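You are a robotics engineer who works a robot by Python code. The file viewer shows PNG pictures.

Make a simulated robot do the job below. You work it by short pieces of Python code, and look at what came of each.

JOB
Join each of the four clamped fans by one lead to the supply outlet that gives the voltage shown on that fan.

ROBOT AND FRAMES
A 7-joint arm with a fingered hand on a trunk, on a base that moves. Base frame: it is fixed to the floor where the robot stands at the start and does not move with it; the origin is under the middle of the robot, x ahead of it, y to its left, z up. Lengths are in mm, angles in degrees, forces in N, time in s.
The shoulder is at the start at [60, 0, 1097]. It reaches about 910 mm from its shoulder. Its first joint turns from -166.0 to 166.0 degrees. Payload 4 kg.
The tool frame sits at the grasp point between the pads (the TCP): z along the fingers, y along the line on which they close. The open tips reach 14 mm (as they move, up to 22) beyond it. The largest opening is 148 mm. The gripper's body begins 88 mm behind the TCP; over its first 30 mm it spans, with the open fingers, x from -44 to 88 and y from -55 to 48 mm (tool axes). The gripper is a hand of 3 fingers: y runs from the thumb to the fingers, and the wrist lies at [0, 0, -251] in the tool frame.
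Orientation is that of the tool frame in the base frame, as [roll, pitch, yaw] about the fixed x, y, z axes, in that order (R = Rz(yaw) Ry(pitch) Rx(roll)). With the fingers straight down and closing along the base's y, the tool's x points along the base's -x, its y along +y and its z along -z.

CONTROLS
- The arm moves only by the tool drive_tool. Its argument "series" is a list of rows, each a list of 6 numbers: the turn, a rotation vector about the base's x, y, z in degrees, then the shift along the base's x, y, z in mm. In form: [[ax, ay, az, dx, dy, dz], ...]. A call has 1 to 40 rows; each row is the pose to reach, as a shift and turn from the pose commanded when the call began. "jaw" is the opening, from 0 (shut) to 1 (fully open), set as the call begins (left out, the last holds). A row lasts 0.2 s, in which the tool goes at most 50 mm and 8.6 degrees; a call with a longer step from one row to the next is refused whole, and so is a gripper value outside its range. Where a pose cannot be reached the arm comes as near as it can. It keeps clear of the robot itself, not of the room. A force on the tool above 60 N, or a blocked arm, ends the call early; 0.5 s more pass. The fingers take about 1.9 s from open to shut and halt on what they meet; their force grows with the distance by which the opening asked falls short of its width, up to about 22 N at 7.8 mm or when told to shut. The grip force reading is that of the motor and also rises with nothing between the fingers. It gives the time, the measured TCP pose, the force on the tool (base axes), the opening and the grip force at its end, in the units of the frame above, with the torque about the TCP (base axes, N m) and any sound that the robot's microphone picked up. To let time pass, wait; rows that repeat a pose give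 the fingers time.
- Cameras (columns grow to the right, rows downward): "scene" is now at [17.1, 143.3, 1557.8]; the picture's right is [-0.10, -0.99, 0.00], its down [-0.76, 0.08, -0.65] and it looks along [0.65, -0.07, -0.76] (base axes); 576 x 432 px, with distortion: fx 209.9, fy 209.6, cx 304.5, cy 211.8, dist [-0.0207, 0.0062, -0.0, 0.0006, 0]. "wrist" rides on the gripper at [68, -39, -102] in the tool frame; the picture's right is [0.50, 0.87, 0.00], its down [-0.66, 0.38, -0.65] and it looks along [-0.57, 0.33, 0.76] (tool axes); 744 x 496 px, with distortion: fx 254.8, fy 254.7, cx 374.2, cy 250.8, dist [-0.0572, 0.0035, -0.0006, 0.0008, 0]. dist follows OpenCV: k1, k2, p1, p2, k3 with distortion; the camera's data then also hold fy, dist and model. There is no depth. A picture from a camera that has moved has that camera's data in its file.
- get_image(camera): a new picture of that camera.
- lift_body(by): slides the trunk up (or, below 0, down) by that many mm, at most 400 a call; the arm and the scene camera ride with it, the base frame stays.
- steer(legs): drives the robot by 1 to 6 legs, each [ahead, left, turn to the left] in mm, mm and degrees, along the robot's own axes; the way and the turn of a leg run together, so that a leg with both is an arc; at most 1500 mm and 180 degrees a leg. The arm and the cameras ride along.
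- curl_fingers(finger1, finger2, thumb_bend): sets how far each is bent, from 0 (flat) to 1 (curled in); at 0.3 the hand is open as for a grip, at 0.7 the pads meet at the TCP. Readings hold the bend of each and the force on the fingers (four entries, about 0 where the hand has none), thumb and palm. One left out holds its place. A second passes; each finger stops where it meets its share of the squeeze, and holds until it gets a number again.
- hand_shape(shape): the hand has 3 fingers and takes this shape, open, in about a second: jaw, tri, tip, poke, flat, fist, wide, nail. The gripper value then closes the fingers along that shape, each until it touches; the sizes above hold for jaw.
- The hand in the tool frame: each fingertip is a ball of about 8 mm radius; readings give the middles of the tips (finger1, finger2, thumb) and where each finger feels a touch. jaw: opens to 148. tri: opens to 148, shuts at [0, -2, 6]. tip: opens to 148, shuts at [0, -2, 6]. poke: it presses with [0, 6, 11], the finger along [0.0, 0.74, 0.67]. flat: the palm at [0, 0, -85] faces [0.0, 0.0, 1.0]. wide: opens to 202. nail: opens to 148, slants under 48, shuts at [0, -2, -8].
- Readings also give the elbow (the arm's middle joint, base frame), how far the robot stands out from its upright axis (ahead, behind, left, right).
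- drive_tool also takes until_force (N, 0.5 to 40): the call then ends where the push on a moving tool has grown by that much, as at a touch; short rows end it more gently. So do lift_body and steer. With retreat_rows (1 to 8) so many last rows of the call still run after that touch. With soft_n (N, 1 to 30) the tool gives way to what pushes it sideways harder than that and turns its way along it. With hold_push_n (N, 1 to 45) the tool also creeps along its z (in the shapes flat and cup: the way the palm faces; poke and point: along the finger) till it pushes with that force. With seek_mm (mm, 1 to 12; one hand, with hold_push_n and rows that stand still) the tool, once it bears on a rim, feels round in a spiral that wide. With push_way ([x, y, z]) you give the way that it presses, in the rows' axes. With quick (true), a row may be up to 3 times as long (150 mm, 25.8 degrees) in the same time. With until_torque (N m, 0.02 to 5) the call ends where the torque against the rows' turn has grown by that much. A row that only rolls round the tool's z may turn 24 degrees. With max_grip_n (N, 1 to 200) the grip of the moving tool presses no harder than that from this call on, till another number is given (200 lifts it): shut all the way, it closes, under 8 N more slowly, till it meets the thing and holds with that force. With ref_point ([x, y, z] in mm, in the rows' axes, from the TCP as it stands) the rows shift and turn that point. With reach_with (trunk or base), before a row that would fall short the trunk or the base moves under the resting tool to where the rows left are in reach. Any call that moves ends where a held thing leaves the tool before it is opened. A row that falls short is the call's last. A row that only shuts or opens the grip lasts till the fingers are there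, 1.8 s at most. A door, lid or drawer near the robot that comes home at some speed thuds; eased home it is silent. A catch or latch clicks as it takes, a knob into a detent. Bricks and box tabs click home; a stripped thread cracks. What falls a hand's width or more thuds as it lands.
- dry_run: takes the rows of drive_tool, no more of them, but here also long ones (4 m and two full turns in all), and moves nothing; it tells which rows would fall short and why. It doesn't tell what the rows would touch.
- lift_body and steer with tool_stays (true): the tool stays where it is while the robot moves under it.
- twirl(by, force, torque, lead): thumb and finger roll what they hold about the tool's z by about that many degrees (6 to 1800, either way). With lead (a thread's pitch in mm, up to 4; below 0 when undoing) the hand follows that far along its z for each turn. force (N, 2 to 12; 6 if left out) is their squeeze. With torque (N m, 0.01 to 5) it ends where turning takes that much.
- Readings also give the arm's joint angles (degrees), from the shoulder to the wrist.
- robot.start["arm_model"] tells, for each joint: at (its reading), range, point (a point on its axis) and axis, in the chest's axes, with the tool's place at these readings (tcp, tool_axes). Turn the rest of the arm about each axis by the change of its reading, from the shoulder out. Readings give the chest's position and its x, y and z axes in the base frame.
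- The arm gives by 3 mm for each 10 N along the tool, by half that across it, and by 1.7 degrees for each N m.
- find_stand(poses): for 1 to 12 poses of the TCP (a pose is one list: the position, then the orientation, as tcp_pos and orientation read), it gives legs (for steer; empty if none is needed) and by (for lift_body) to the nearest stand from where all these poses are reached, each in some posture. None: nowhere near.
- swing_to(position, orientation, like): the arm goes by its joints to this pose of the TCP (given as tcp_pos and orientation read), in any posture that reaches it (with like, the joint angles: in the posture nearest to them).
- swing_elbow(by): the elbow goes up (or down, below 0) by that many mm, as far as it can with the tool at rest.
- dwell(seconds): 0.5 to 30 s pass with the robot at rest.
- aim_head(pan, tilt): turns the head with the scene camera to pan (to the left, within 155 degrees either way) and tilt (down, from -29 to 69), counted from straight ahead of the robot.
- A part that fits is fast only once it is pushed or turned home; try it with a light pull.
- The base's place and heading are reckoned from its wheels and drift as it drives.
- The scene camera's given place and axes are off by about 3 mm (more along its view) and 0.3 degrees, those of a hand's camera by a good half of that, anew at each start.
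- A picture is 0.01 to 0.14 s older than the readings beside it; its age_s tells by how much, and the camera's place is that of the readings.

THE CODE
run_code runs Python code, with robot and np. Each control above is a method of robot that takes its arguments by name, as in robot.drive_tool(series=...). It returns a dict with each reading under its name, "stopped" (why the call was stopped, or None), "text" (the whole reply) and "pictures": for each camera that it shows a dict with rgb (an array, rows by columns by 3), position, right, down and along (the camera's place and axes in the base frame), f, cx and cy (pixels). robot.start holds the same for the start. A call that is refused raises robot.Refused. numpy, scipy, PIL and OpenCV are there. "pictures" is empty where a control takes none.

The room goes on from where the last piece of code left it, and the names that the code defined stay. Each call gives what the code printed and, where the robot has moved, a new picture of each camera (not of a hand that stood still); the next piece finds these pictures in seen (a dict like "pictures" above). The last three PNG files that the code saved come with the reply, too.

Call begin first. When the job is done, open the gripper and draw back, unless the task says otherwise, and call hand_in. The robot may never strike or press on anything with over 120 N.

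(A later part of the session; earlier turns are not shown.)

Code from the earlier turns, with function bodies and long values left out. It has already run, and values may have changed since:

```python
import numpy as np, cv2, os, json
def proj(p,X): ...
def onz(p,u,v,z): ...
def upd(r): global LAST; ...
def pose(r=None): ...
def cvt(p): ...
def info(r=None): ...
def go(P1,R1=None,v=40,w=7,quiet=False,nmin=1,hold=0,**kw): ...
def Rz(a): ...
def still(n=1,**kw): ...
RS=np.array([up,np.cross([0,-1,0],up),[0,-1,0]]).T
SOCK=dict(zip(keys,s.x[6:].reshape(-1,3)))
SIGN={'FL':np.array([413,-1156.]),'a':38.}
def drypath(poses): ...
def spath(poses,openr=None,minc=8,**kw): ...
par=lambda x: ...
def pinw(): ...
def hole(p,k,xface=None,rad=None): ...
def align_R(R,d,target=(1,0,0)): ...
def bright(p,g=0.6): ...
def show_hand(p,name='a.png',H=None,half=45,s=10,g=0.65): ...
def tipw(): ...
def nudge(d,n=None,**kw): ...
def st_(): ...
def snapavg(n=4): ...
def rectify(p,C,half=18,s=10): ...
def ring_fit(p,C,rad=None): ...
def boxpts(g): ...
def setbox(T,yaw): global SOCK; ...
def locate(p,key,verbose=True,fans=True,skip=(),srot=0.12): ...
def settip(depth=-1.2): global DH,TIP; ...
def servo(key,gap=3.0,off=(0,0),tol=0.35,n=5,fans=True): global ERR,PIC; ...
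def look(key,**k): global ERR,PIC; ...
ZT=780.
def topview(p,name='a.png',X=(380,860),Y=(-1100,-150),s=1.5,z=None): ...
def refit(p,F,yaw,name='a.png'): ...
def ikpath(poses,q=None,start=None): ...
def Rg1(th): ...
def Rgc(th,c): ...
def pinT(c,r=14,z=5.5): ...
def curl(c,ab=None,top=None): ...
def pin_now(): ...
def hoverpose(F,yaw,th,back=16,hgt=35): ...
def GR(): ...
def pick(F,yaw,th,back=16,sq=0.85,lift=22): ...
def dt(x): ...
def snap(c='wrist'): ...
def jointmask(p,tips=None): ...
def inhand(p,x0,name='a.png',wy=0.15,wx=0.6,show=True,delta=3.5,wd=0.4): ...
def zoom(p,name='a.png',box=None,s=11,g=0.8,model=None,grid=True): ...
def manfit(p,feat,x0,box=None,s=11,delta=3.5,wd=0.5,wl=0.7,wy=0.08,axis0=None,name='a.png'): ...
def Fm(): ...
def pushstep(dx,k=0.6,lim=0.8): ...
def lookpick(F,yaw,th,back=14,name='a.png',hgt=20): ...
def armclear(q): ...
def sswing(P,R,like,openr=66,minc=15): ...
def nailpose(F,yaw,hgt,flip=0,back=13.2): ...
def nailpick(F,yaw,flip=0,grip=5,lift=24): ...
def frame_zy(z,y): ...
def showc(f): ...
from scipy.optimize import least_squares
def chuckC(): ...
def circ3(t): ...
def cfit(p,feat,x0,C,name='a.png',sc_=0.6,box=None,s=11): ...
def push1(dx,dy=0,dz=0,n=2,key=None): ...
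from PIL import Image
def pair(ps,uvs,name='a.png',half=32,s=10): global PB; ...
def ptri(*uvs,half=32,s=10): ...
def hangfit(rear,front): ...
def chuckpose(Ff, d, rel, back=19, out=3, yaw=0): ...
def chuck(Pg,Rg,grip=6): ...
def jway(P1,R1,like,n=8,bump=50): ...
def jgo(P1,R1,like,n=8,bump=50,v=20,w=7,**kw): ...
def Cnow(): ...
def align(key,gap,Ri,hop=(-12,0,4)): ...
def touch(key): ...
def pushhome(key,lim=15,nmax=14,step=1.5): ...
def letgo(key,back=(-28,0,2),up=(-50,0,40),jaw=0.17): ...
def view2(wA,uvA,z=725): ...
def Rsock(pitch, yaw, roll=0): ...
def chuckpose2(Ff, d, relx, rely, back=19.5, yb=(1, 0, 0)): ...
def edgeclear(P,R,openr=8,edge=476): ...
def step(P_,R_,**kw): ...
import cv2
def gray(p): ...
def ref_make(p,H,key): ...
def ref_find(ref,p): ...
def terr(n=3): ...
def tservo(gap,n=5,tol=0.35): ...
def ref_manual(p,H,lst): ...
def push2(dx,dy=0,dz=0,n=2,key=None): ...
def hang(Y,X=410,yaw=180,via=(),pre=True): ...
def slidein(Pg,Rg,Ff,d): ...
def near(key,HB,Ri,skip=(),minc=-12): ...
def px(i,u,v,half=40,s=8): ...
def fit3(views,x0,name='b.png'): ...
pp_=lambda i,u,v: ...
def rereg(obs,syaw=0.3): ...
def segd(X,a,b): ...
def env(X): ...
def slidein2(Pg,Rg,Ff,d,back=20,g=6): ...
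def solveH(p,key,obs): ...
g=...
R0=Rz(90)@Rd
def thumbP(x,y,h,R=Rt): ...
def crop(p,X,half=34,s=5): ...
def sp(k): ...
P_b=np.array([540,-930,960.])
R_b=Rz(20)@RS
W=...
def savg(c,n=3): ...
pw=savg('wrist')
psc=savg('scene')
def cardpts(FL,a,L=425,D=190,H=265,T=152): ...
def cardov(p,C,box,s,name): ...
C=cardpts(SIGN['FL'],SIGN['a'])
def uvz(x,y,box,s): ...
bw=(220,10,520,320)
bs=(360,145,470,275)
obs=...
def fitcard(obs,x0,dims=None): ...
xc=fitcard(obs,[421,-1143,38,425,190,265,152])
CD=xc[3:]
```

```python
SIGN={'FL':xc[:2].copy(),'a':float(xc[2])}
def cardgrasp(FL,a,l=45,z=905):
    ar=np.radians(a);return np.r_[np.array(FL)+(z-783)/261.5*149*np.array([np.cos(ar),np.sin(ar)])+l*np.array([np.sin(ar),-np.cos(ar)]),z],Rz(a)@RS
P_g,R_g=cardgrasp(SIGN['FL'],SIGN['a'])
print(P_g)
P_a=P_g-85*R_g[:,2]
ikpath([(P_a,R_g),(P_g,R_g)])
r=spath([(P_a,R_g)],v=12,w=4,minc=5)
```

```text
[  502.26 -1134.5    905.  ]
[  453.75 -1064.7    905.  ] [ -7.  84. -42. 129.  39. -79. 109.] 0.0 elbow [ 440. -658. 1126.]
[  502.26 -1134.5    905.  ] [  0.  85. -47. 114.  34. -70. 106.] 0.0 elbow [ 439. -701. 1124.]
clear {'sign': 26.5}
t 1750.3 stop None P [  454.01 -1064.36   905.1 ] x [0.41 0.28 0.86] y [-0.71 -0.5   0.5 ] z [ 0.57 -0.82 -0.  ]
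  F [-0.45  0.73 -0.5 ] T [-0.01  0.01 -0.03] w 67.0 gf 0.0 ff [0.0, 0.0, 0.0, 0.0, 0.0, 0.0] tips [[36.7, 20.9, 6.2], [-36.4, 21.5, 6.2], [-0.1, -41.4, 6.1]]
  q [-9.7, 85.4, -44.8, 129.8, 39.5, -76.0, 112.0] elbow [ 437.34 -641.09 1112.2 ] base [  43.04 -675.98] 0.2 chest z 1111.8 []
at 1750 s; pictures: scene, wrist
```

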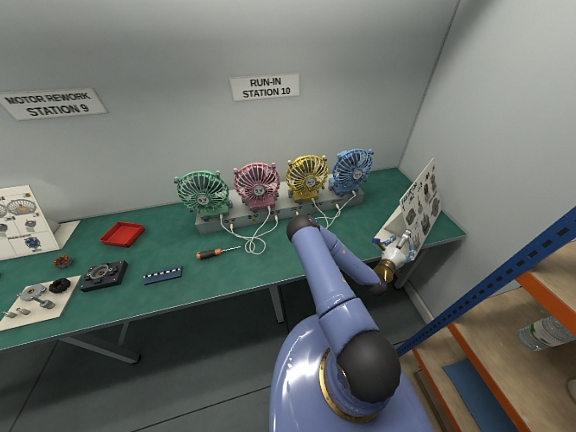

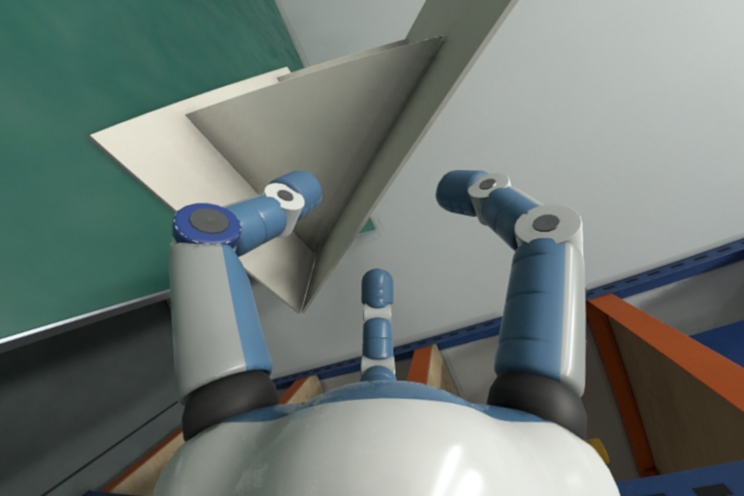

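```python
pw=snap()
C=cardpts(SIGN['FL'],SIGN['a'],*CD);print({k:np.ravel(proj(pw,X)).round(1) for k,X in C.items()})
g=np.ravel(onz(pw,(186,115),783));ar=np.radians(SIGN['a']);print('gusset l',(g[:2]-SIGN['FL'])@[np.sin(ar),-np.cos(ar)])
r=go(P_g,R_g,v=5,until_force=3)
```

```text
{'FL': array([301.4, 310.5]), 'FR': array([343.2, 153.7]), 'BL': array([ 92.2, 133.2]), 'BR': array([286.1,  66.4]), 'TL': array([ 611. , -145.2]), 'TR': array([426. ,  -1.9])}
Traceback (most recent call last):
  File "code311", line 3, in <module>
    g=np.ravel(onz(pw,(186,115),783));ar=np.radians(SIGN['a']);print('gusset l',(g[:2]-SIGN['FL'])@[np.sin(ar),-np.cos(ar)])
               ~~~^^^^^^^^^^^^^^^^^^
TypeError: onz() missing 1 required positional argument: 'z'
at 1750 s; pictures: none, as the robot has not moved
```

```python
g=np.ravel(onz(pw,186,115,783));ar=np.radians(SIGN['a']);gl=(g[:2]-SIGN['FL'])@[np.sin(ar),-np.cos(ar)];print('gusset l',gl)
if gl>72: r=go(P_g,R_g,v=5,until_force=3)
```

```text
gusset l 81.8057868848737
t 1754.2 stop None P [  503.31 -1134.86   906.2 ] x [0.41 0.29 0.87] y [-0.71 -0.49  0.5 ] z [ 0.57 -0.82  0.  ]
  F [0.17 0.91 0.4 ] T [ 0.01 -0.01 -0.03] w 67.0 gf 0.1 ff [0.0, 0.0, 0.0, 0.0, 0.0, 0.1] tips [[36.7, 20.9, 6.2], [-36.4, 21.5, 6.2], [-0.1, -41.4, 6.1]]
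  q [-2.0, 85.1, -50.1, 115.6, 33.4, -67.8, 108.5] elbow [ 439.98 -687.66 1110.2 ] base [  43.08 -675.89] 0.2 chest z 1105.0 []
at 1754 s; pictures: scene, wrist
```

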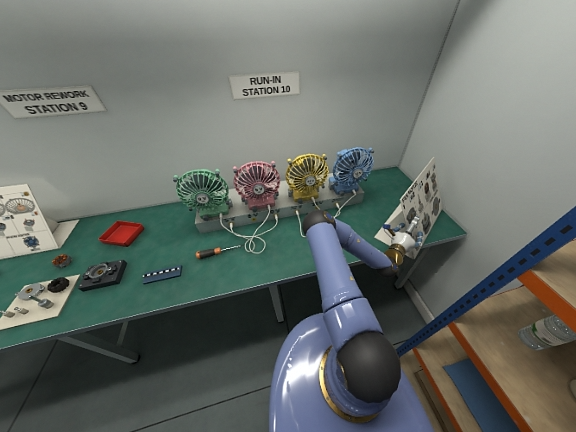

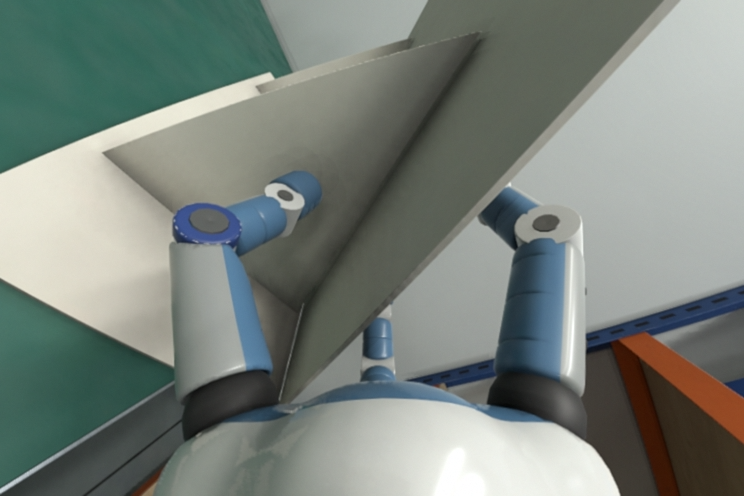

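```python
r=still(5,jaw=0.2);r=still(10,jaw=0.0,max_grip_n=15);info()
```

```text
t 1760.1 stop None P [  503.24 -1134.5    905.9 ] x [0.41 0.29 0.87] y [-0.71 -0.49  0.5 ] z [ 0.57 -0.82  0.  ]
  F [ 0.11 -0.26  0.8 ] T [ 0.04 -0.01  0.04] w 3.3 gf 14.9 ff [10.1, 14.5, 0.0, 0.1, 18.7, 0.0] tips [[8.3, 6.6, 2.7], [-3.7, 4.9, 5.2], [0.4, -7.9, 5.8]]
  q [-2.0, 85.1, -50.1, 115.7, 33.3, -67.9, 108.6] elbow [ 439.98 -687.66 1110.2 ] base [  43.04 -675.98] 0.2 chest z 1105.0 [('touch', [[6.2, 1.7, 4.7], [-3.3, 1.1, 4.4], [0.1, -3.6, 5.7]])]
at 1760 s; pictures: scene, wrist
```

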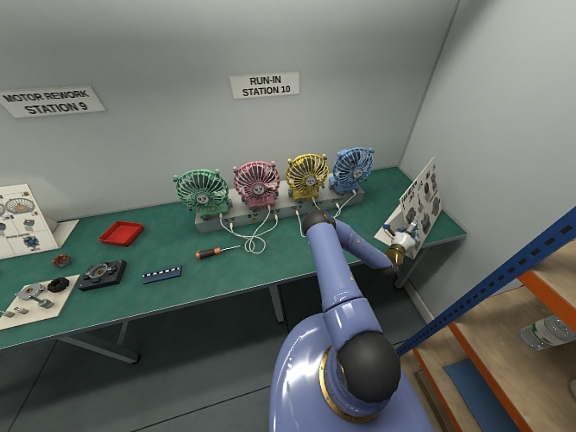

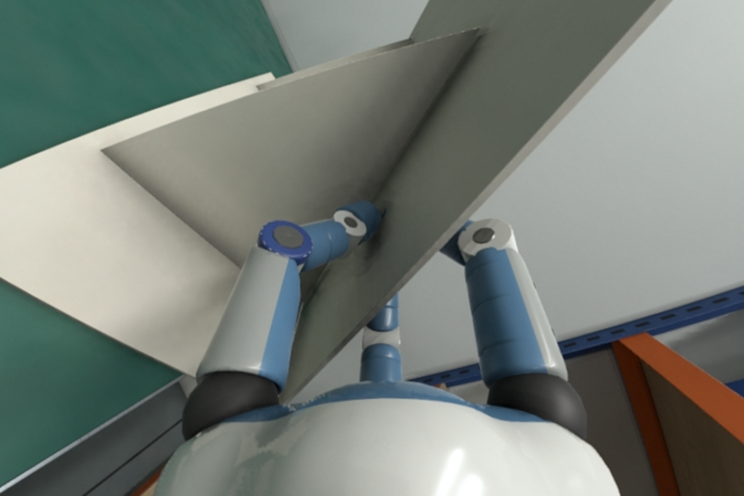

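```python
SIGN0=dict(SIGN);SIGN=None
r=spath([(np.array([505,-1095,906.]),Rz(31)@RS)],v=5,w=1.5,until_force=5)
if not r['stopped']: r=spath([(np.array([510,-1040,906.]),Rz(23)@RS)],v=5,w=1.5,until_force=5)
```

```text
clear {}
t 1762.2 stop None P [  502.35 -1094.55   906.3 ] x [0.43 0.25 0.87] y [-0.74 -0.45  0.5 ] z [ 0.52 -0.86 -0.  ]
  F [ 0.01  0.54 -0.8 ] T [ 0.04 -0.01  0.  ] w 3.1 gf 15.2 ff [10.5, 14.2, 0.1, 0.0, 19.6, 0.1] tips [[8.7, 5.1, 3.7], [-3.7, 4.9, 5.2], [0.4, -7.9, 5.8]]
  q [-8.4, 81.8, -46.8, 119.8, 40.8, -64.5, 103.4] elbow [ 436.35 -652.08 1128.7 ] base [  43.04 -675.98] 0.2 chest z 1105.0 [('touch', [[7.0, 1.8, 4.0], [-3.1, 0.7, 5.1], [0.2, -3.2, 5.6]])]
clear {}
t 1765.9 stop None P [  510.71 -1041.04   906.7 ] x [0.46 0.19 0.87] y [-0.8  -0.34  0.5 ] z [ 0.39 -0.92 -0.  ]
  F [ 0.3  -0.56 -0.2 ] T [ 0.02 -0.04  0.04] w 3.5 gf 14.4 ff [11.0, 13.7, 0.0, 0.1, 20.8, 0.0] tips [[9.3, 4.8, 4.2], [-3.7, 4.9, 5.2], [0.4, -7.9, 5.8]]
  q [-18.2, 79.6, -42.3, 119.2, 61.2, -56.1, 89.5] elbow [ 425.26 -591.68 1147.4 ] base [  43.08 -675.89] 0.2 chest z 1112.2 [('touch', [[8.1, 0.9, 3.7], [-2.5, 0.0, 4.9], [0.5, -4.4, 6.5]])]
at 1766 s; pictures: scene, wrist
```

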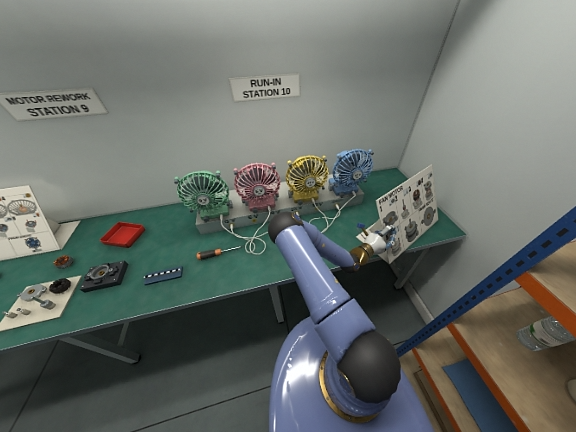

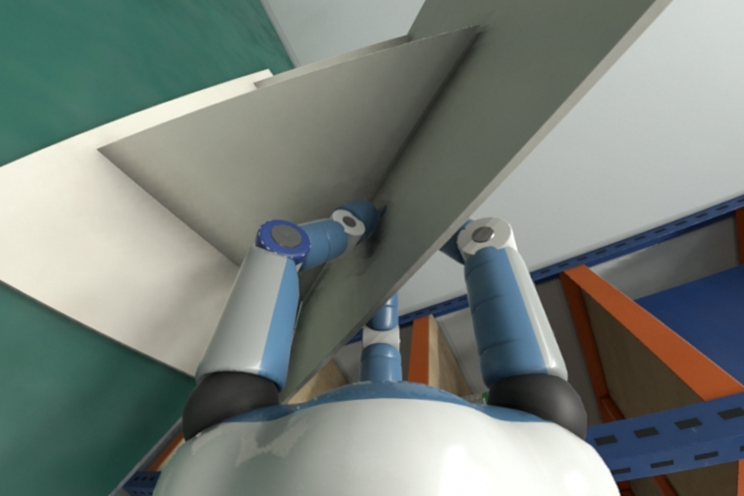

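```python
r=spath([(np.array([516,-950,906.]),Rz(15)@RS)],v=5,w=1.5,until_force=5)
if not r['stopped']: r=spath([(np.array([520,-860,906.]),Rz(10)@RS)],v=5,w=1.5,until_force=5)
```

```text
clear {}
t 1770.0 stop None P [ 516.77 -948.83  904.7 ] x [0.48 0.13 0.87] y [-0.84 -0.22  0.5 ] z [ 0.26 -0.97  0.  ]
  F [-0.21 -0.24 -0.2 ] T [ 0.03 -0.04  0.05] w 2.3 gf 14.9 ff [0.0, 15.9, 0.0, 0.1, 15.5, 0.0] tips [[8.4, 6.2, 3.4], [-3.1, 6.9, 5.0], [0.1, -6.7, 6.1]]
  q [-27.6, 73.7, -34.3, 116.5, 88.1, -57.3, 67.0] elbow [ 404.48 -538.69 1178.7 ] base [  43.08 -675.89] 0.2 chest z 1112.1 [('touch', [None, [-0.3, 2.9, 4.9], [0.3, -2.2, 6.4]])]
clear {}
t 1774.0 stop None P [ 518.11 -860.57  906.8 ] x [0.49 0.09 0.87] y [-0.85 -0.15  0.5 ] z [ 0.18 -0.98  0.  ]
  F [ 0.37 -0.92 -0.5 ] T [ 0.   -0.02  0.  ] w 2.2 gf 14.9 ff [0.0, 16.7, 0.0, 0.0, 15.5, 0.0] tips [[8.4, 6.2, 3.4], [-3.1, 6.9, 5.0], [0.1, -6.7, 6.1]]
  q [-33.1, 69.6, -26.1, 111.6, 105.2, -66.6, 53.0] elbow [ 384.93 -507.3  1201.  ] base [  43.08 -675.89] 0.2 chest z 1112.2 [('touch', [None, [0.3, 2.9, 4.7], [-0.8, -3.4, 6.5]])]
at 1774 s; pictures: scene, wrist
```

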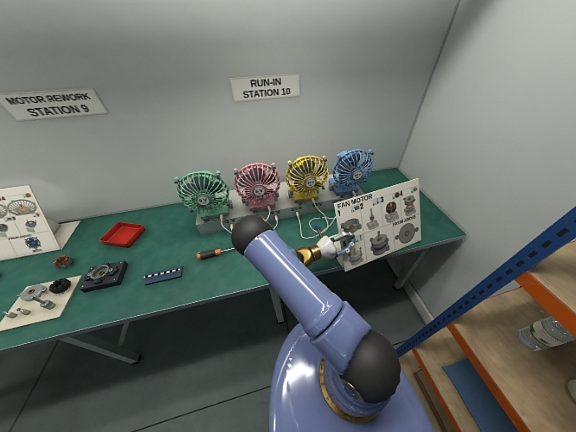

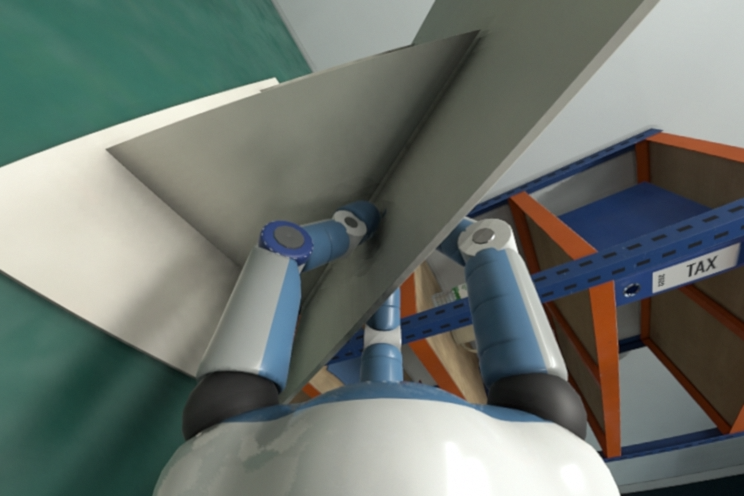

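```python
r=spath([(np.array([526,-775,906.]),Rz(6)@RS)],v=5,w=1.5,until_force=4)
if not r['stopped']: r=spath([(np.array([545,-771,906.]),Rz(3)@RS)],v=3,w=1,until_force=4)
```

```text
clear {}
t 1778.0 stop None P [ 526.96 -775.85  906.9 ] x [0.49 0.05 0.87] y [-0.87 -0.08  0.49] z [ 0.1 -1.   0. ]
  F [0.22 0.01 0.3 ] T [ 0.05 -0.03  0.05] w 2.2 gf 15.7 ff [0.0, 17.4, 0.0, 0.0, 15.5, 0.1] tips [[8.4, 6.2, 3.4], [-3.1, 6.9, 5.0], [0.1, -6.7, 6.1]]
  q [-37.3, 69.8, -20.4, 101.2, 118.2, -77.5, 42.7] elbow [ 369.55 -483.45 1202.3 ] base [  43.08 -675.89] 0.2 chest z 1117.8 [('touch', [None, [0.2, 3.4, 5.3], [-0.2, -2.9, 5.6]])]
clear {}
t 1779.9 stop None P [ 544.38 -769.91  904.7 ] x [0.51 0.03 0.86] y [-0.86 -0.04  0.51] z [ 0.05 -1.    0.  ]
  F [-0.96 -0.46 -0.7 ] T [ 0.03 -0.04  0.05] w 2.2 gf 15.2 ff [0.0, 17.7, 0.0, 0.0, 15.2, 0.0] tips [[8.4, 6.2, 3.4], [-3.1, 6.9, 5.0], [0.1, -6.7, 6.1]]
  q [-35.1, 71.5, -19.9, 94.2, 120.2, -80.6, 37.3] elbow [ 377.33 -491.23 1189.2 ] base [  43.08 -675.89] 0.2 chest z 1117.8 [('touch', [None, [0.2, 3.7, 5.0], [-0.1, -2.4, 6.4]])]
at 1780 s; pictures: scene, wrist
```

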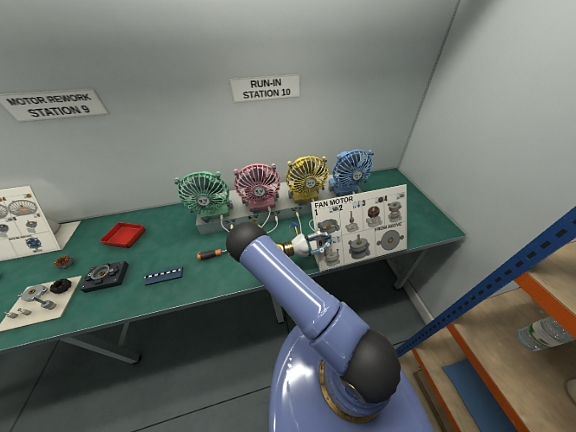

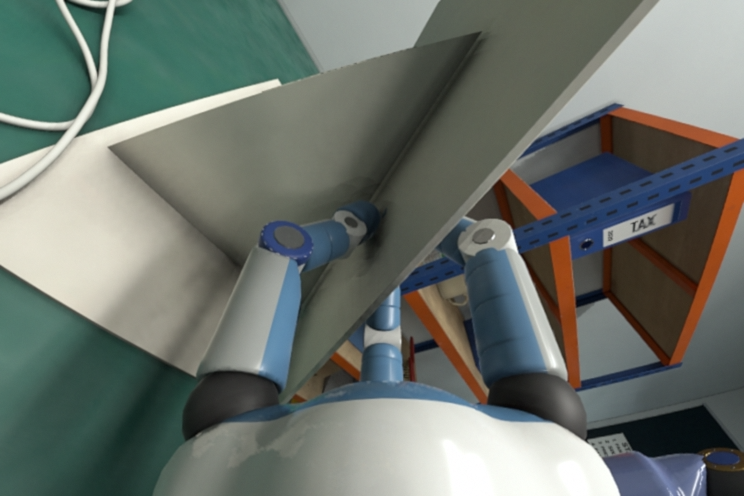

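```python
psc=savg('scene');bs=(295,170,425,285)
C=cardpts((475,-728),1,*CD)
cardov(psc,C,bs,7,'b.png')
```

```text
at 1780 s; pictures: b.png
```

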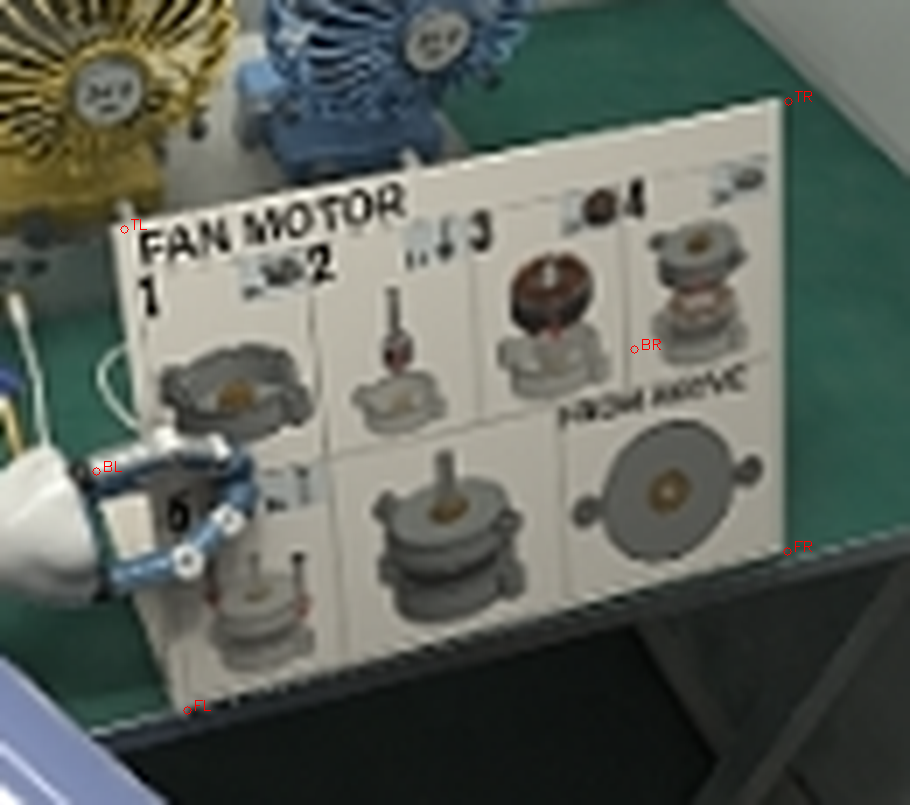

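```python
r=spath([(np.array([545,-771,906.]),Rz(8)@RS),(np.array([558,-812,906.]),Rz(11)@RS)],v=3,w=1,until_force=4)
if not r['stopped']: r=spath([(np.array([573,-770,906.]),Rz(11)@RS)],v=3,w=1,until_force=4)
psc=savg('scene')
C=cardpts((505,-725),0,*CD)
cardov(psc,C,bs,7,'b.png')
```

```text
clear {}
t 1784.2 stop None P [ 559.4  -811.43  906.  ] x [0.49 0.1  0.87] y [-0.85 -0.16  0.5 ] z [ 0.19 -0.98  0.  ]
  F [-0.2   1.06 -0.5 ] T [-0.02 -0.03 -0.09] w 2.3 gf 14.9 ff [0.1, 0.0, 0.0, 0.0, 15.7, 0.1] tips [[8.4, 6.2, 3.4], [-3.1, 6.9, 5.0], [-0.1, -8.5, 7.1]]
  q [-34.6, 70.8, -23.6, 101.6, 110.0, -71.8, 44.7] elbow [ 379.39 -497.87 1195.9 ] base [  43.08 -675.89] 0.2 chest z 1117.8 [('touch', [None, None, [-0.2, -3.4, 6.4]])]
clear {}
t 1787.6 stop None P [ 572.12 -770.65  906.4 ] x [0.49 0.1  0.87] y [-0.85 -0.17  0.5 ] z [ 0.19 -0.98  0.  ]
  F [-0.05 -0.63  0.5 ] T [-0.03 -0.04 -0.06] w 2.2 gf 14.6 ff [0.0, 0.0, 0.1, 0.1, 15.7, 0.0] tips [[8.4, 6.2, 3.4], [-3.1, 6.9, 5.0], [-0.1, -8.5, 7.1]]
  q [-36.2, 71.1, -21.1, 96.3, 113.0, -76.1, 40.1] elbow [ 372.7  -487.29 1192.3 ] base [  43.04 -675.98] 0.2 chest z 1117.8 [('touch', [None, None, [-0.3, -3.0, 6.5]])]
at 1788 s; pictures: scene, wrist, b.png
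```

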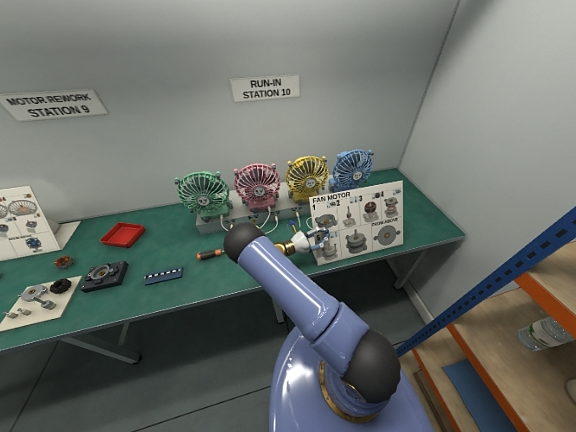

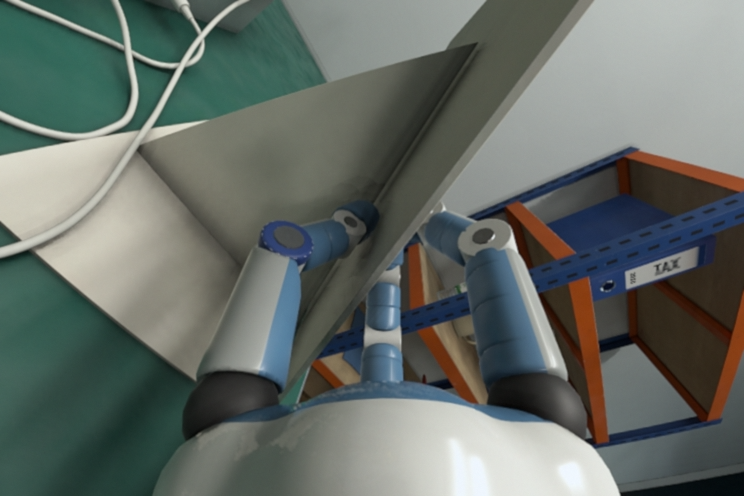

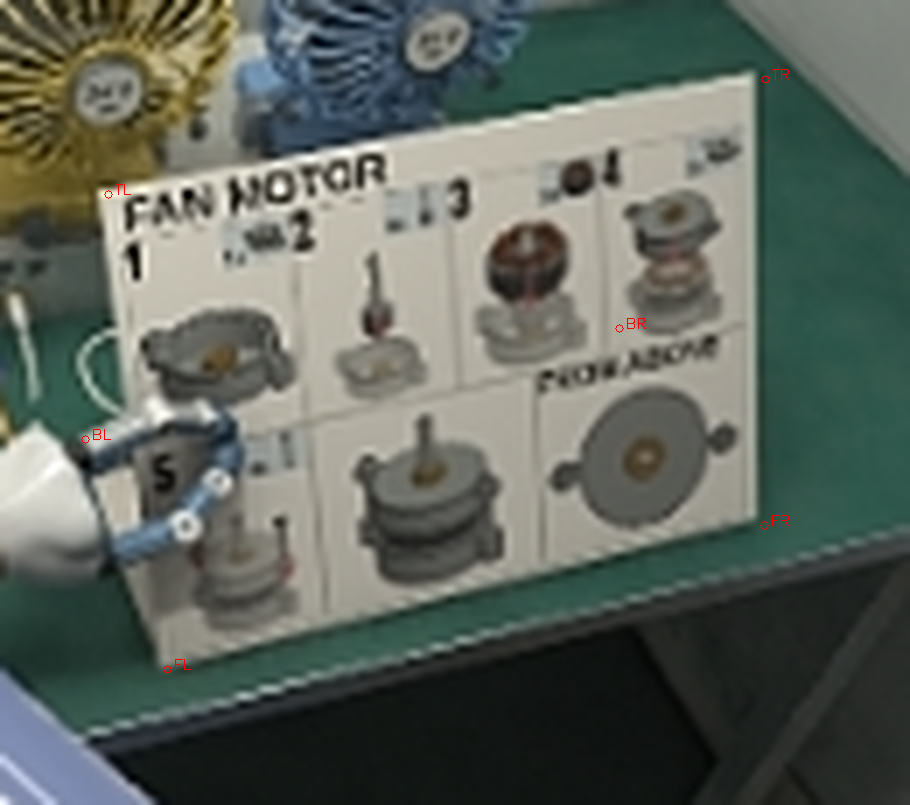

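```python
r=spath([(np.array([574,-770,906.]),Rz(4)@RS)],v=3,w=1,until_force=4,quiet=True)
r=still(4,jaw=0.15);r=still(5,jaw=0.42);info()
R=Rz(2)@RS
r=go(np.array([573,-685,906.]),R,v=6,until_force=3)
SIGN={'FL':np.array([508,-721.]),'a':0.5}
if not r['stopped']: r=spath([(np.array([540,-640,1000.]),Rz(10)@RS)],v=12)
```

```text
clear {}
t 1793.0 stop None P [ 573.48 -771.02  907.2 ] x [0.5  0.04 0.87] y [-0.86 -0.07  0.5 ] z [ 0.08 -1.   -0.  ]
  F [0.25 0.33 0.  ] T [-0.01  0.   -0.02] w 61.5 gf 0.0 ff [0.0, 0.1, 0.0, 0.0, 0.0, 0.1] tips [[33.7, 19.5, 5.9], [-33.7, 19.8, 5.9], [0.2, -38.9, 6.0]]
  q [-33.4, 72.6, -20.0, 89.2, 118.2, -80.8, 34.7] elbow [ 381.35 -502.18 1186.1 ] base [  43.08 -675.89] 0.2 chest z 1117.8 []
t 1796.9 stop None P [ 573.5  -684.81  905.5 ] x [0.5  0.01 0.87] y [-0.87 -0.03  0.5 ] z [ 0.03 -1.   -0.  ]
  F [-1.48  0.09  0.9 ] T [-0.03  0.01  0.03] w 61.6 gf 0.1 ff [0.1, 0.1, 0.0, 0.1, 0.0, 0.1] tips [[33.7, 19.5, 5.9], [-33.5, 19.3, 6.4], [0.2, -38.9, 6.0]]
  q [-37.8, 75.4, -16.4, 77.0, 125.5, -92.5, 28.0] elbow [ 369.75 -475.6  1165.3 ] base [  43.08 -675.89] 0.2 chest z 1113.1 []
clear {'sign': 30.0}
t 1799.3 stop None P [ 540.9  -639.16  999.4 ] x [0.49 0.09 0.87] y [-0.85 -0.15  0.5 ] z [ 0.18 -0.98  0.  ]
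  F [-0.55 -0.53  0.3 ] T [ 0.02 -0.01 -0.02] w 61.6 gf 0.1 ff [0.1, 0.0, 0.1, 0.1, 0.1, 0.0] tips [[33.7, 19.5, 5.9], [-33.5, 19.3, 6.4], [0.2, -38.9, 6.0]]
  q [-46.9, 57.8, -15.6, 95.8, 120.8, -92.5, 29.9] elbow [ 317.88 -457.28 1263.  ] base [  43.08 -675.89] 0.2 chest z 1113.0 []
at 1799 s; pictures: scene, wrist
```

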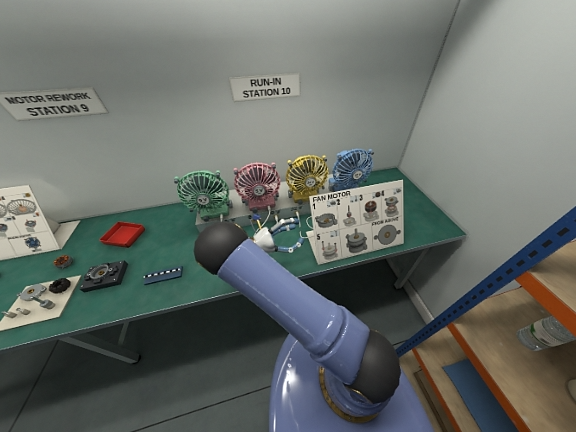

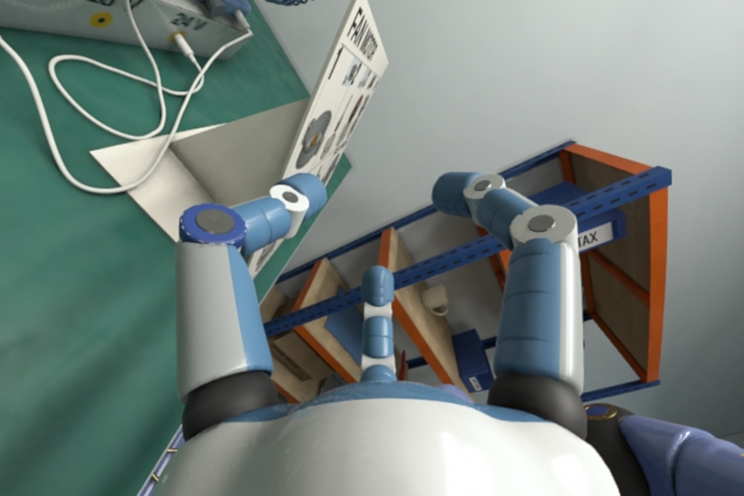

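```python
VA=snapavg(3)
r=spath([(np.array([620,-660,990.]),Rz(40)@RS)],v=12,w=4)
VB=snapavg(3)
rows_=[[crop(VB,sp(k),half=24,s=7) for k in('12','Y','24','B')]]
Image.fromarray(np.hstack(rows_[0])).save('a.png')
```

```text
clear {'sign': 30.2}
t 1801.4 stop None P [ 617.78 -659.78  990.  ] x [0.39 0.32 0.86] y [-0.66 -0.55  0.5 ] z [ 0.64 -0.77 -0.  ]
  F [0.24 0.55 0.3 ] T [-0.04 -0.04 -0.02] w 61.6 gf 0.0 ff [0.0, 0.0, 0.0, 0.0, 0.0, 0.0] tips [[33.7, 19.5, 5.9], [-33.5, 19.3, 6.4], [0.2, -38.9, 6.0]]
  q [-48.5, 55.2, -22.1, 111.8, 90.7, -71.3, 45.1] elbow [ 309.37 -462.45 1280.4 ] base [  43.08 -675.89] 0.2 chest z 1114.2 []
at 1801 s; pictures: scene, wrist, a.png
```

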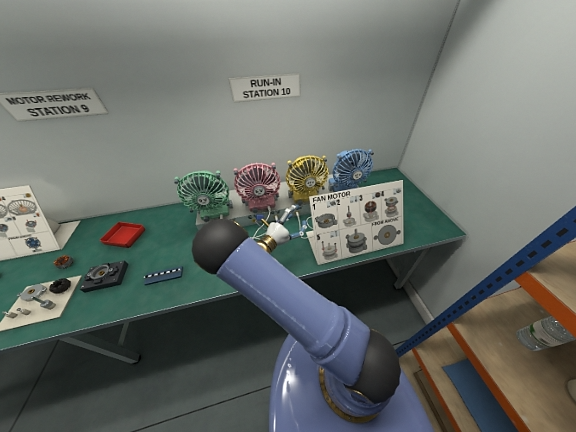

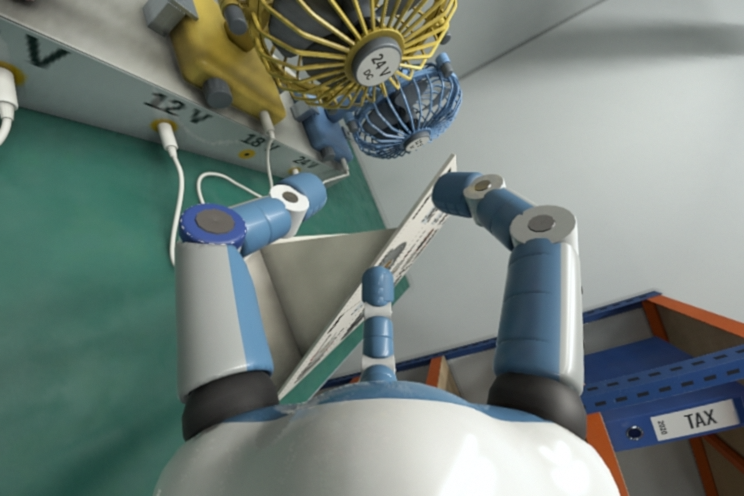

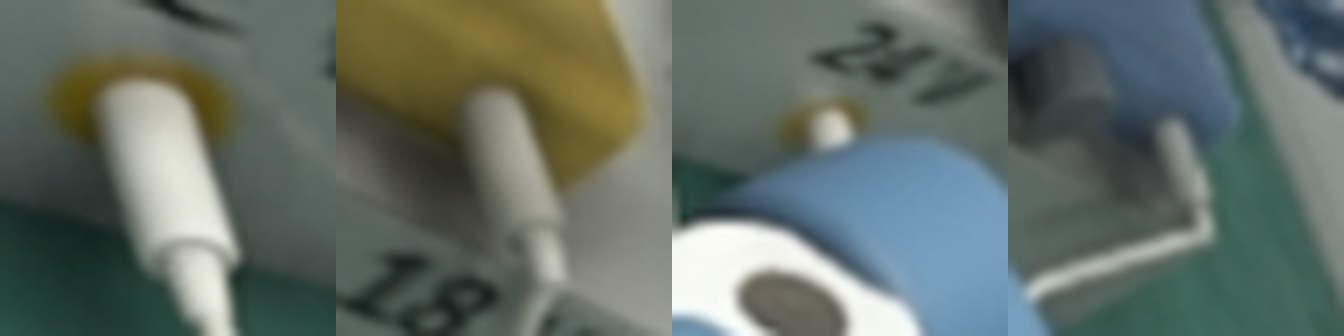

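```python
Wd=[(np.array([540,-700,1090.]),Rz(35)@RS),(np.array([480,-850,1200.]),Rz(45)@RS)]
ikpath(Wd)
r=spath(Wd[:1],v=15,w=4)
r=still(6,jaw=1.0)
r=upd(robot.aim_head(pan=10,tilt=45))
psc=savg('scene')
p0=cvt(robot.start['pictures']['scene'])
for k in('fy','dist'): p0.setdefault(k,psc[k])
a=topview(p0,None,X=(420,1100),Y=(-1300,700),s=0.7);b=topview(psc,None,X=(420,1100),Y=(-1300,700),s=0.7)
Image.fromarray(np.vstack([a,b])).save('a.png')
Image.fromarray(p0['rgb']).resize((1152,864),Image.LANCZOS).save('b.png')
```

```text
[ 540. -700. 1090.] [-54.  34. -25. 130.  92. -76.  41.] 0.0 elbow [ 241. -509. 1376.]
[ 480. -850. 1200.] [  79.   56.  107.  147.   46. -115.   -7.] 27.4 elbow [ 191. -934. 1311.]
clear {'sign': 37.2}
t 1803.7 stop None P [ 540.44 -701.15 1091.1 ] x [0.41 0.29 0.87] y [-0.7 -0.5  0.5] z [ 0.58 -0.81 -0.  ]
  F [-0.26 -0.87  0.  ] T [ 0.01  0.03 -0.03] w 61.6 gf 0.0 ff [0.0, 0.0, 0.0, 0.1, 0.0, 0.0] tips [[33.7, 19.5, 5.9], [-33.5, 19.3, 6.4], [0.2, -38.9, 6.0]]
  q [-53.5, 33.2, -25.5, 130.4, 91.1, -75.8, 41.4] elbow [ 240.87 -512.17 1379.9 ] base [  43.04 -675.98] 0.2 chest z 1114.2 []
at 1808 s; pictures: scene, wrist, a.png, b.png
```

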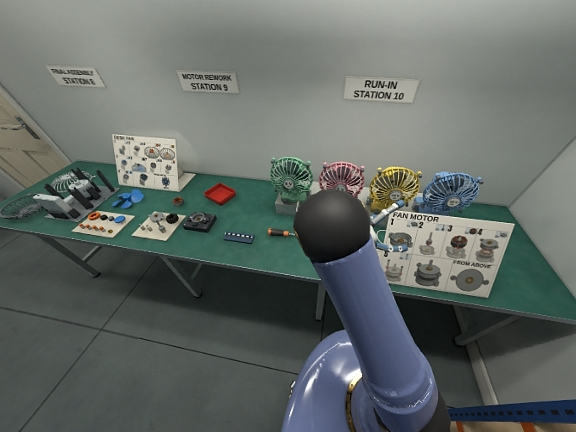

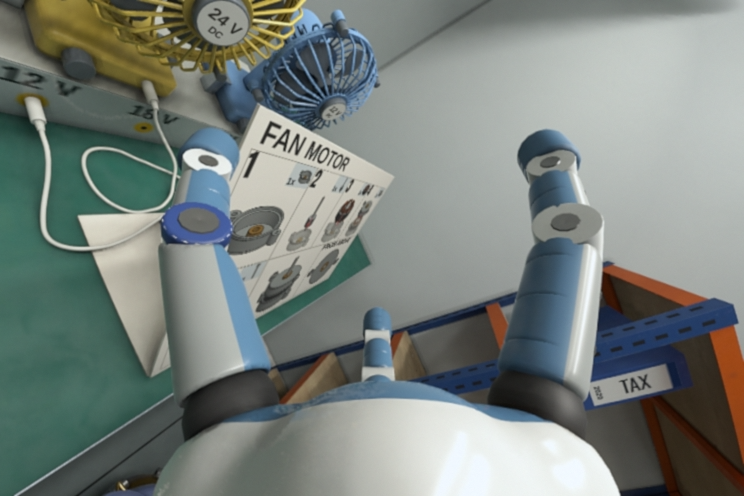

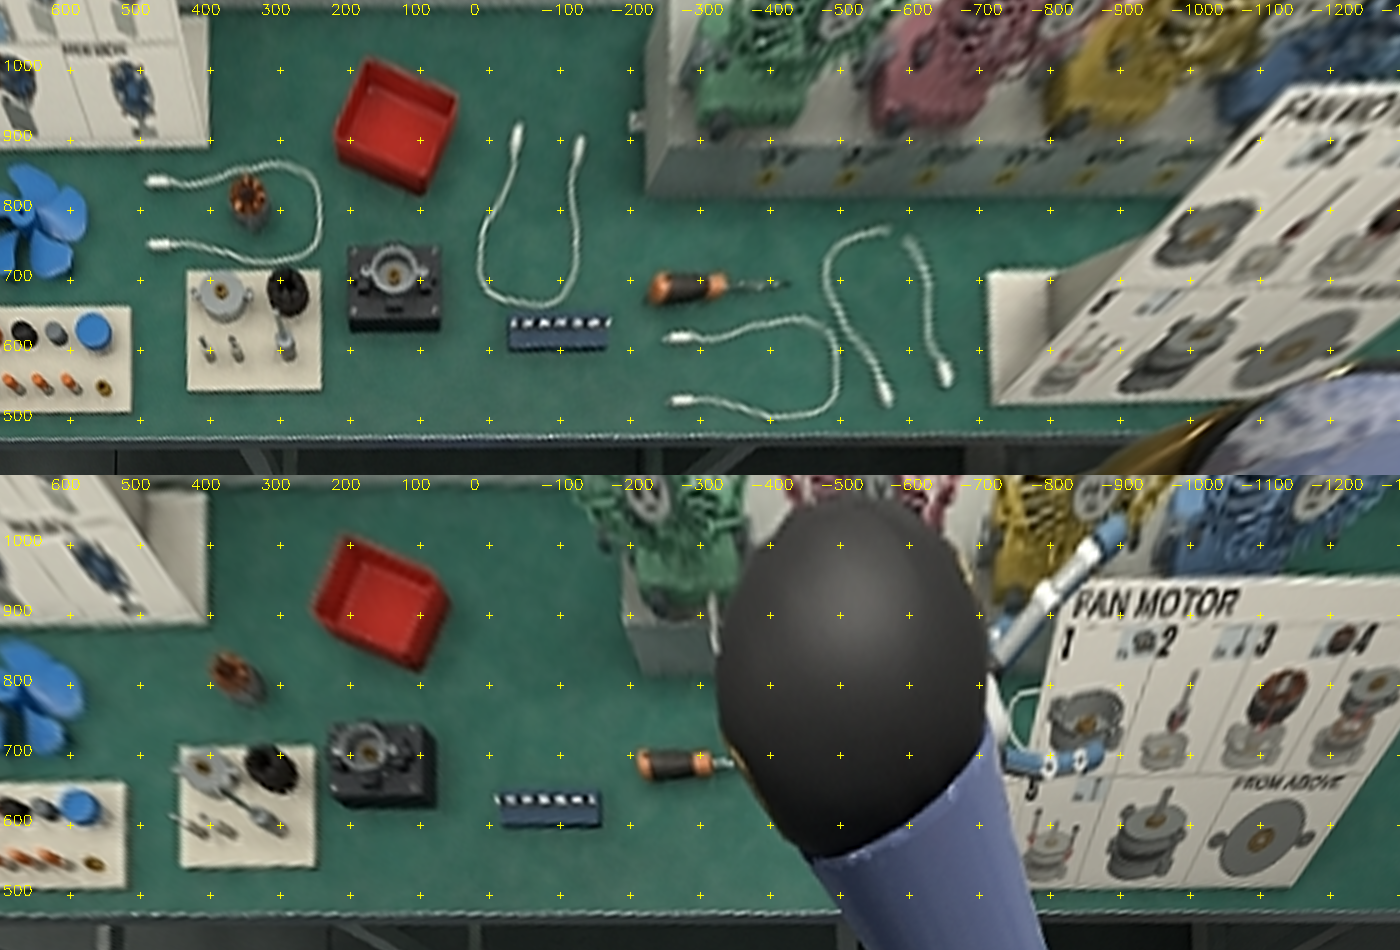

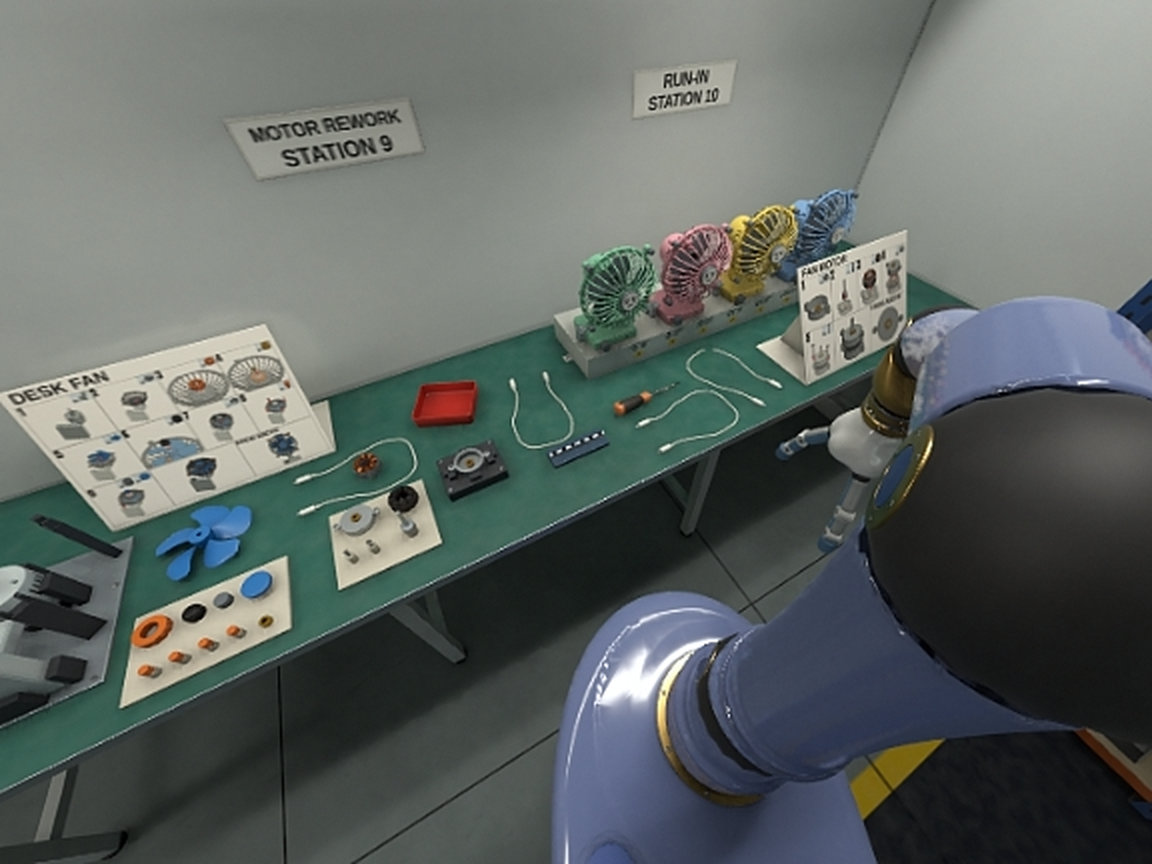

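```python
r=upd(robot.steer(legs=[[-30,330,0]]));info(r)
P,R=pose()
Pe=np.array([400,-560,1030.])
Wb=[w[1] for w in W[::-1]]+[R0]
n=len(Wb)
way=[(P+(Pe-P)*(i+1)/n+np.array([30,0,-60])*np.sin(np.pi*(i+1)/n),Wb[i]) for i in range(n)]
ikpath(way)
print(drypath(way[:5]))
```

```text
t 1810.5 stop None P [ 511.82 -374.97 1091.1 ] x [0.41 0.29 0.87] y [-0.7 -0.5  0.5] z [ 0.58 -0.81 -0.  ]
  F [ 0.04  0.09 -1.8 ] T [0.01 0.05 0.  ] w 147.4 gf 0.0 ff [0.0, 0.1, 0.0, 0.0, 0.1, 0.0] tips [[70.5, 40.8, 5.4], [-71.2, 40.9, 6.1], [-0.8, -81.6, 6.1]]
  q [-53.5, 33.4, -25.4, 130.2, 91.3, -75.8, 41.4] elbow [ 206.62 -183.37 1379.7 ] base [  10.74 -348.99] 0.3 chest z 1113.9 []
[ 509.66 -395.53 1063.79] [-48.  42. -24. 118. 106. -80.  35.] 0.0 elbow [ 252. -171. 1340.]
[ 506.26 -416.09 1038.95] [-42.  20. -24. 134.  92. -52.  32.] 0.0 elbow [ 192. -260. 1418.]
[ 500.53 -436.65 1018.77] [-29.   5. -32. 141.  72. -17.  23.] 0.0 elbow [ 136. -334. 1446.]
[ 491.67 -457.21 1004.86] [-21.  11. -49. 134.  72.  28.  -4.] 0.0 elbow [ 165. -342. 1440.]
[ 479.24 -477.77  998.07] [ -3.  25. -47. 119.  63.  61. -17.] 0.0 elbow [ 239. -366. 1408.]
[ 463.25 -498.32  998.41] [  6.  33. -43. 106.  53.  78. -30.] 0.0 elbow [ 276. -395. 1380.]
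[ 444.13 -518.88 1005.01] [  7.  34. -42. 100.  43.  81. -43.] 0.0 elbow [ 280. -400. 1377.]
[ 422.69 -539.44 1016.27] [  2.  28. -44. 103.  31.  73. -51.] 0.0 elbow [ 253. -380. 1399.]
[ 400. -560. 1030.] [ -9.  17. -49. 113.  15.  57. -47.] 0.0 elbow [ 195. -356. 1430.]
every row is in reach
at 1810 s; pictures: scene, wrist
```

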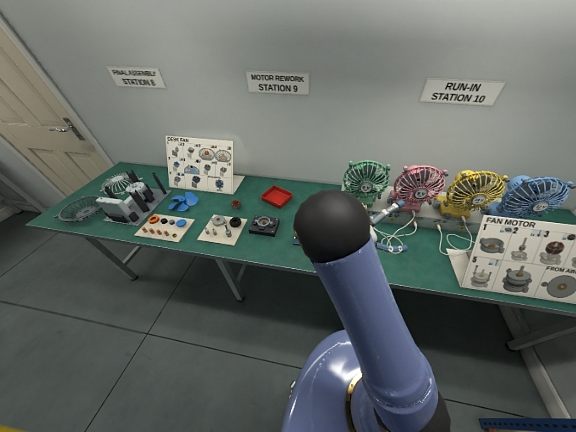

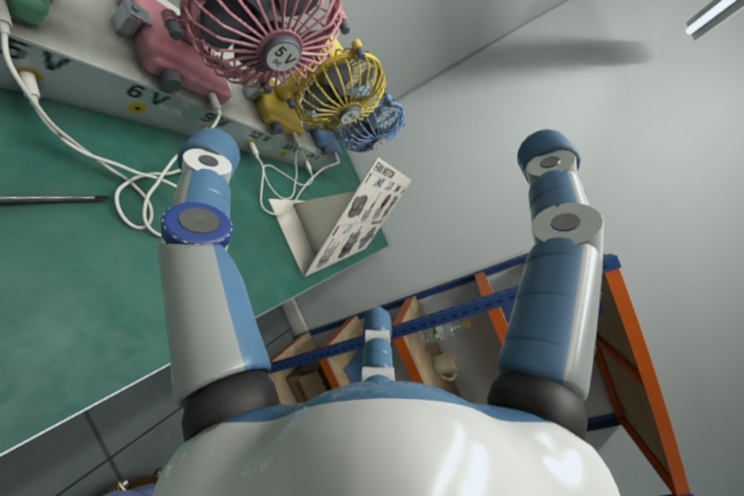

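```python
r=spath([(np.array([600,-330,1030.]),Rz(70)@RS)],v=12,w=4,minc=30)
VG=snapavg(3)
hubs=[SOCK[k]+[-58,30,149] for k in 'GP']
Image.fromarray(np.hstack([crop(VG,h_,half=40,s=6) for h_ in hubs])).save('a.png')
Image.fromarray(VG['rgb']).save('b.png')
r=spath([(np.array([500,-375,1090.]),Rz(35)@RS)],v=12,w=4,minc=30)
r=upd(robot.aim_head(pan=-12,tilt=42))
r=upd(robot.dwell(seconds=4));print(r['text'][:600])
```

```text
clear {}
t 1812.9 stop None P [ 598.21 -329.19 1028.4 ] x [0.17 0.47 0.87] y [-0.3  -0.81  0.5 ] z [ 0.94 -0.34  0.  ]
  F [-0.42 -0.47 -0.3 ] T [-0.04  0.02 -0.02] w 147.4 gf 0.1 ff [0.0, 0.1, 0.0, 0.0, 0.0, 0.0] tips [[70.5, 40.8, 5.4], [-71.3, 41.2, 5.0], [-0.8, -81.6, 6.1]]
  q [-45.6, 44.7, -27.9, 134.8, 44.4, -73.6, 70.9] elbow [ 263.28 -172.64 1331.1 ] base [  10.84 -349.26] 0.3 chest z 1113.9 []
clear {}
t 1815.7 stop None P [ 500.79 -373.31 1091.1 ] x [0.41 0.29 0.87] y [-0.71 -0.5   0.5 ] z [ 0.57 -0.82  0.  ]
  F [1.19 0.25 0.3 ] T [ 0.    0.01 -0.02] w 147.4 gf 0.1 ff [0.0, 0.0, 0.0, 0.0, 0.1, 0.0] tips [[70.5, 40.8, 5.4], [-71.3, 41.2, 5.0], [-0.8, -81.6, 6.1]]
  q [-54.9, 33.1, -25.8, 131.5, 92.5, -76.4, 41.9] elbow [ 207.91 -183.16 1380.1 ] base [  10.84 -349.26] 0.3 chest z 1114.3 []
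time_s: 1820.9
tcp_pos: [606.7, -146.7, 1091.0]
orientation: [90.0, -60.1, 57.9]
wrist_force: [0.8, 0.1, 0.2]
mean force: [0.04, -0.07, 0.05]
wrist_torque: [0.0, -0.01, 0.04]
grip_width: 147.4
grip_force: 0.1
shape: jaw
bend: [0.3, 0.3, 0.3]
finger forces: [0.0, 0.0, 0.1, 0.0, 0.1, 0.1]
fingertips: [[70.5, 40.8, 5.4], [-71.3, 41.2, 5.0], [-0.8, -81.6, 6.1]]
joint angles: [-54.9, 33.0, -25.8, 131.6, 92.4, -76.3, 42.0]
elbow: [261.9, -90.4, 1380.1]
trunk travel left (down, up): [-549.0, 41.0]
robot x, y, heading: [147.0, -317.0, 23.4]
stands out: [564.0, 344.0, 323.0, 314.0]
chest position: [148
at 1821 s; pictures: scene, wrist, a.png, b.png
```

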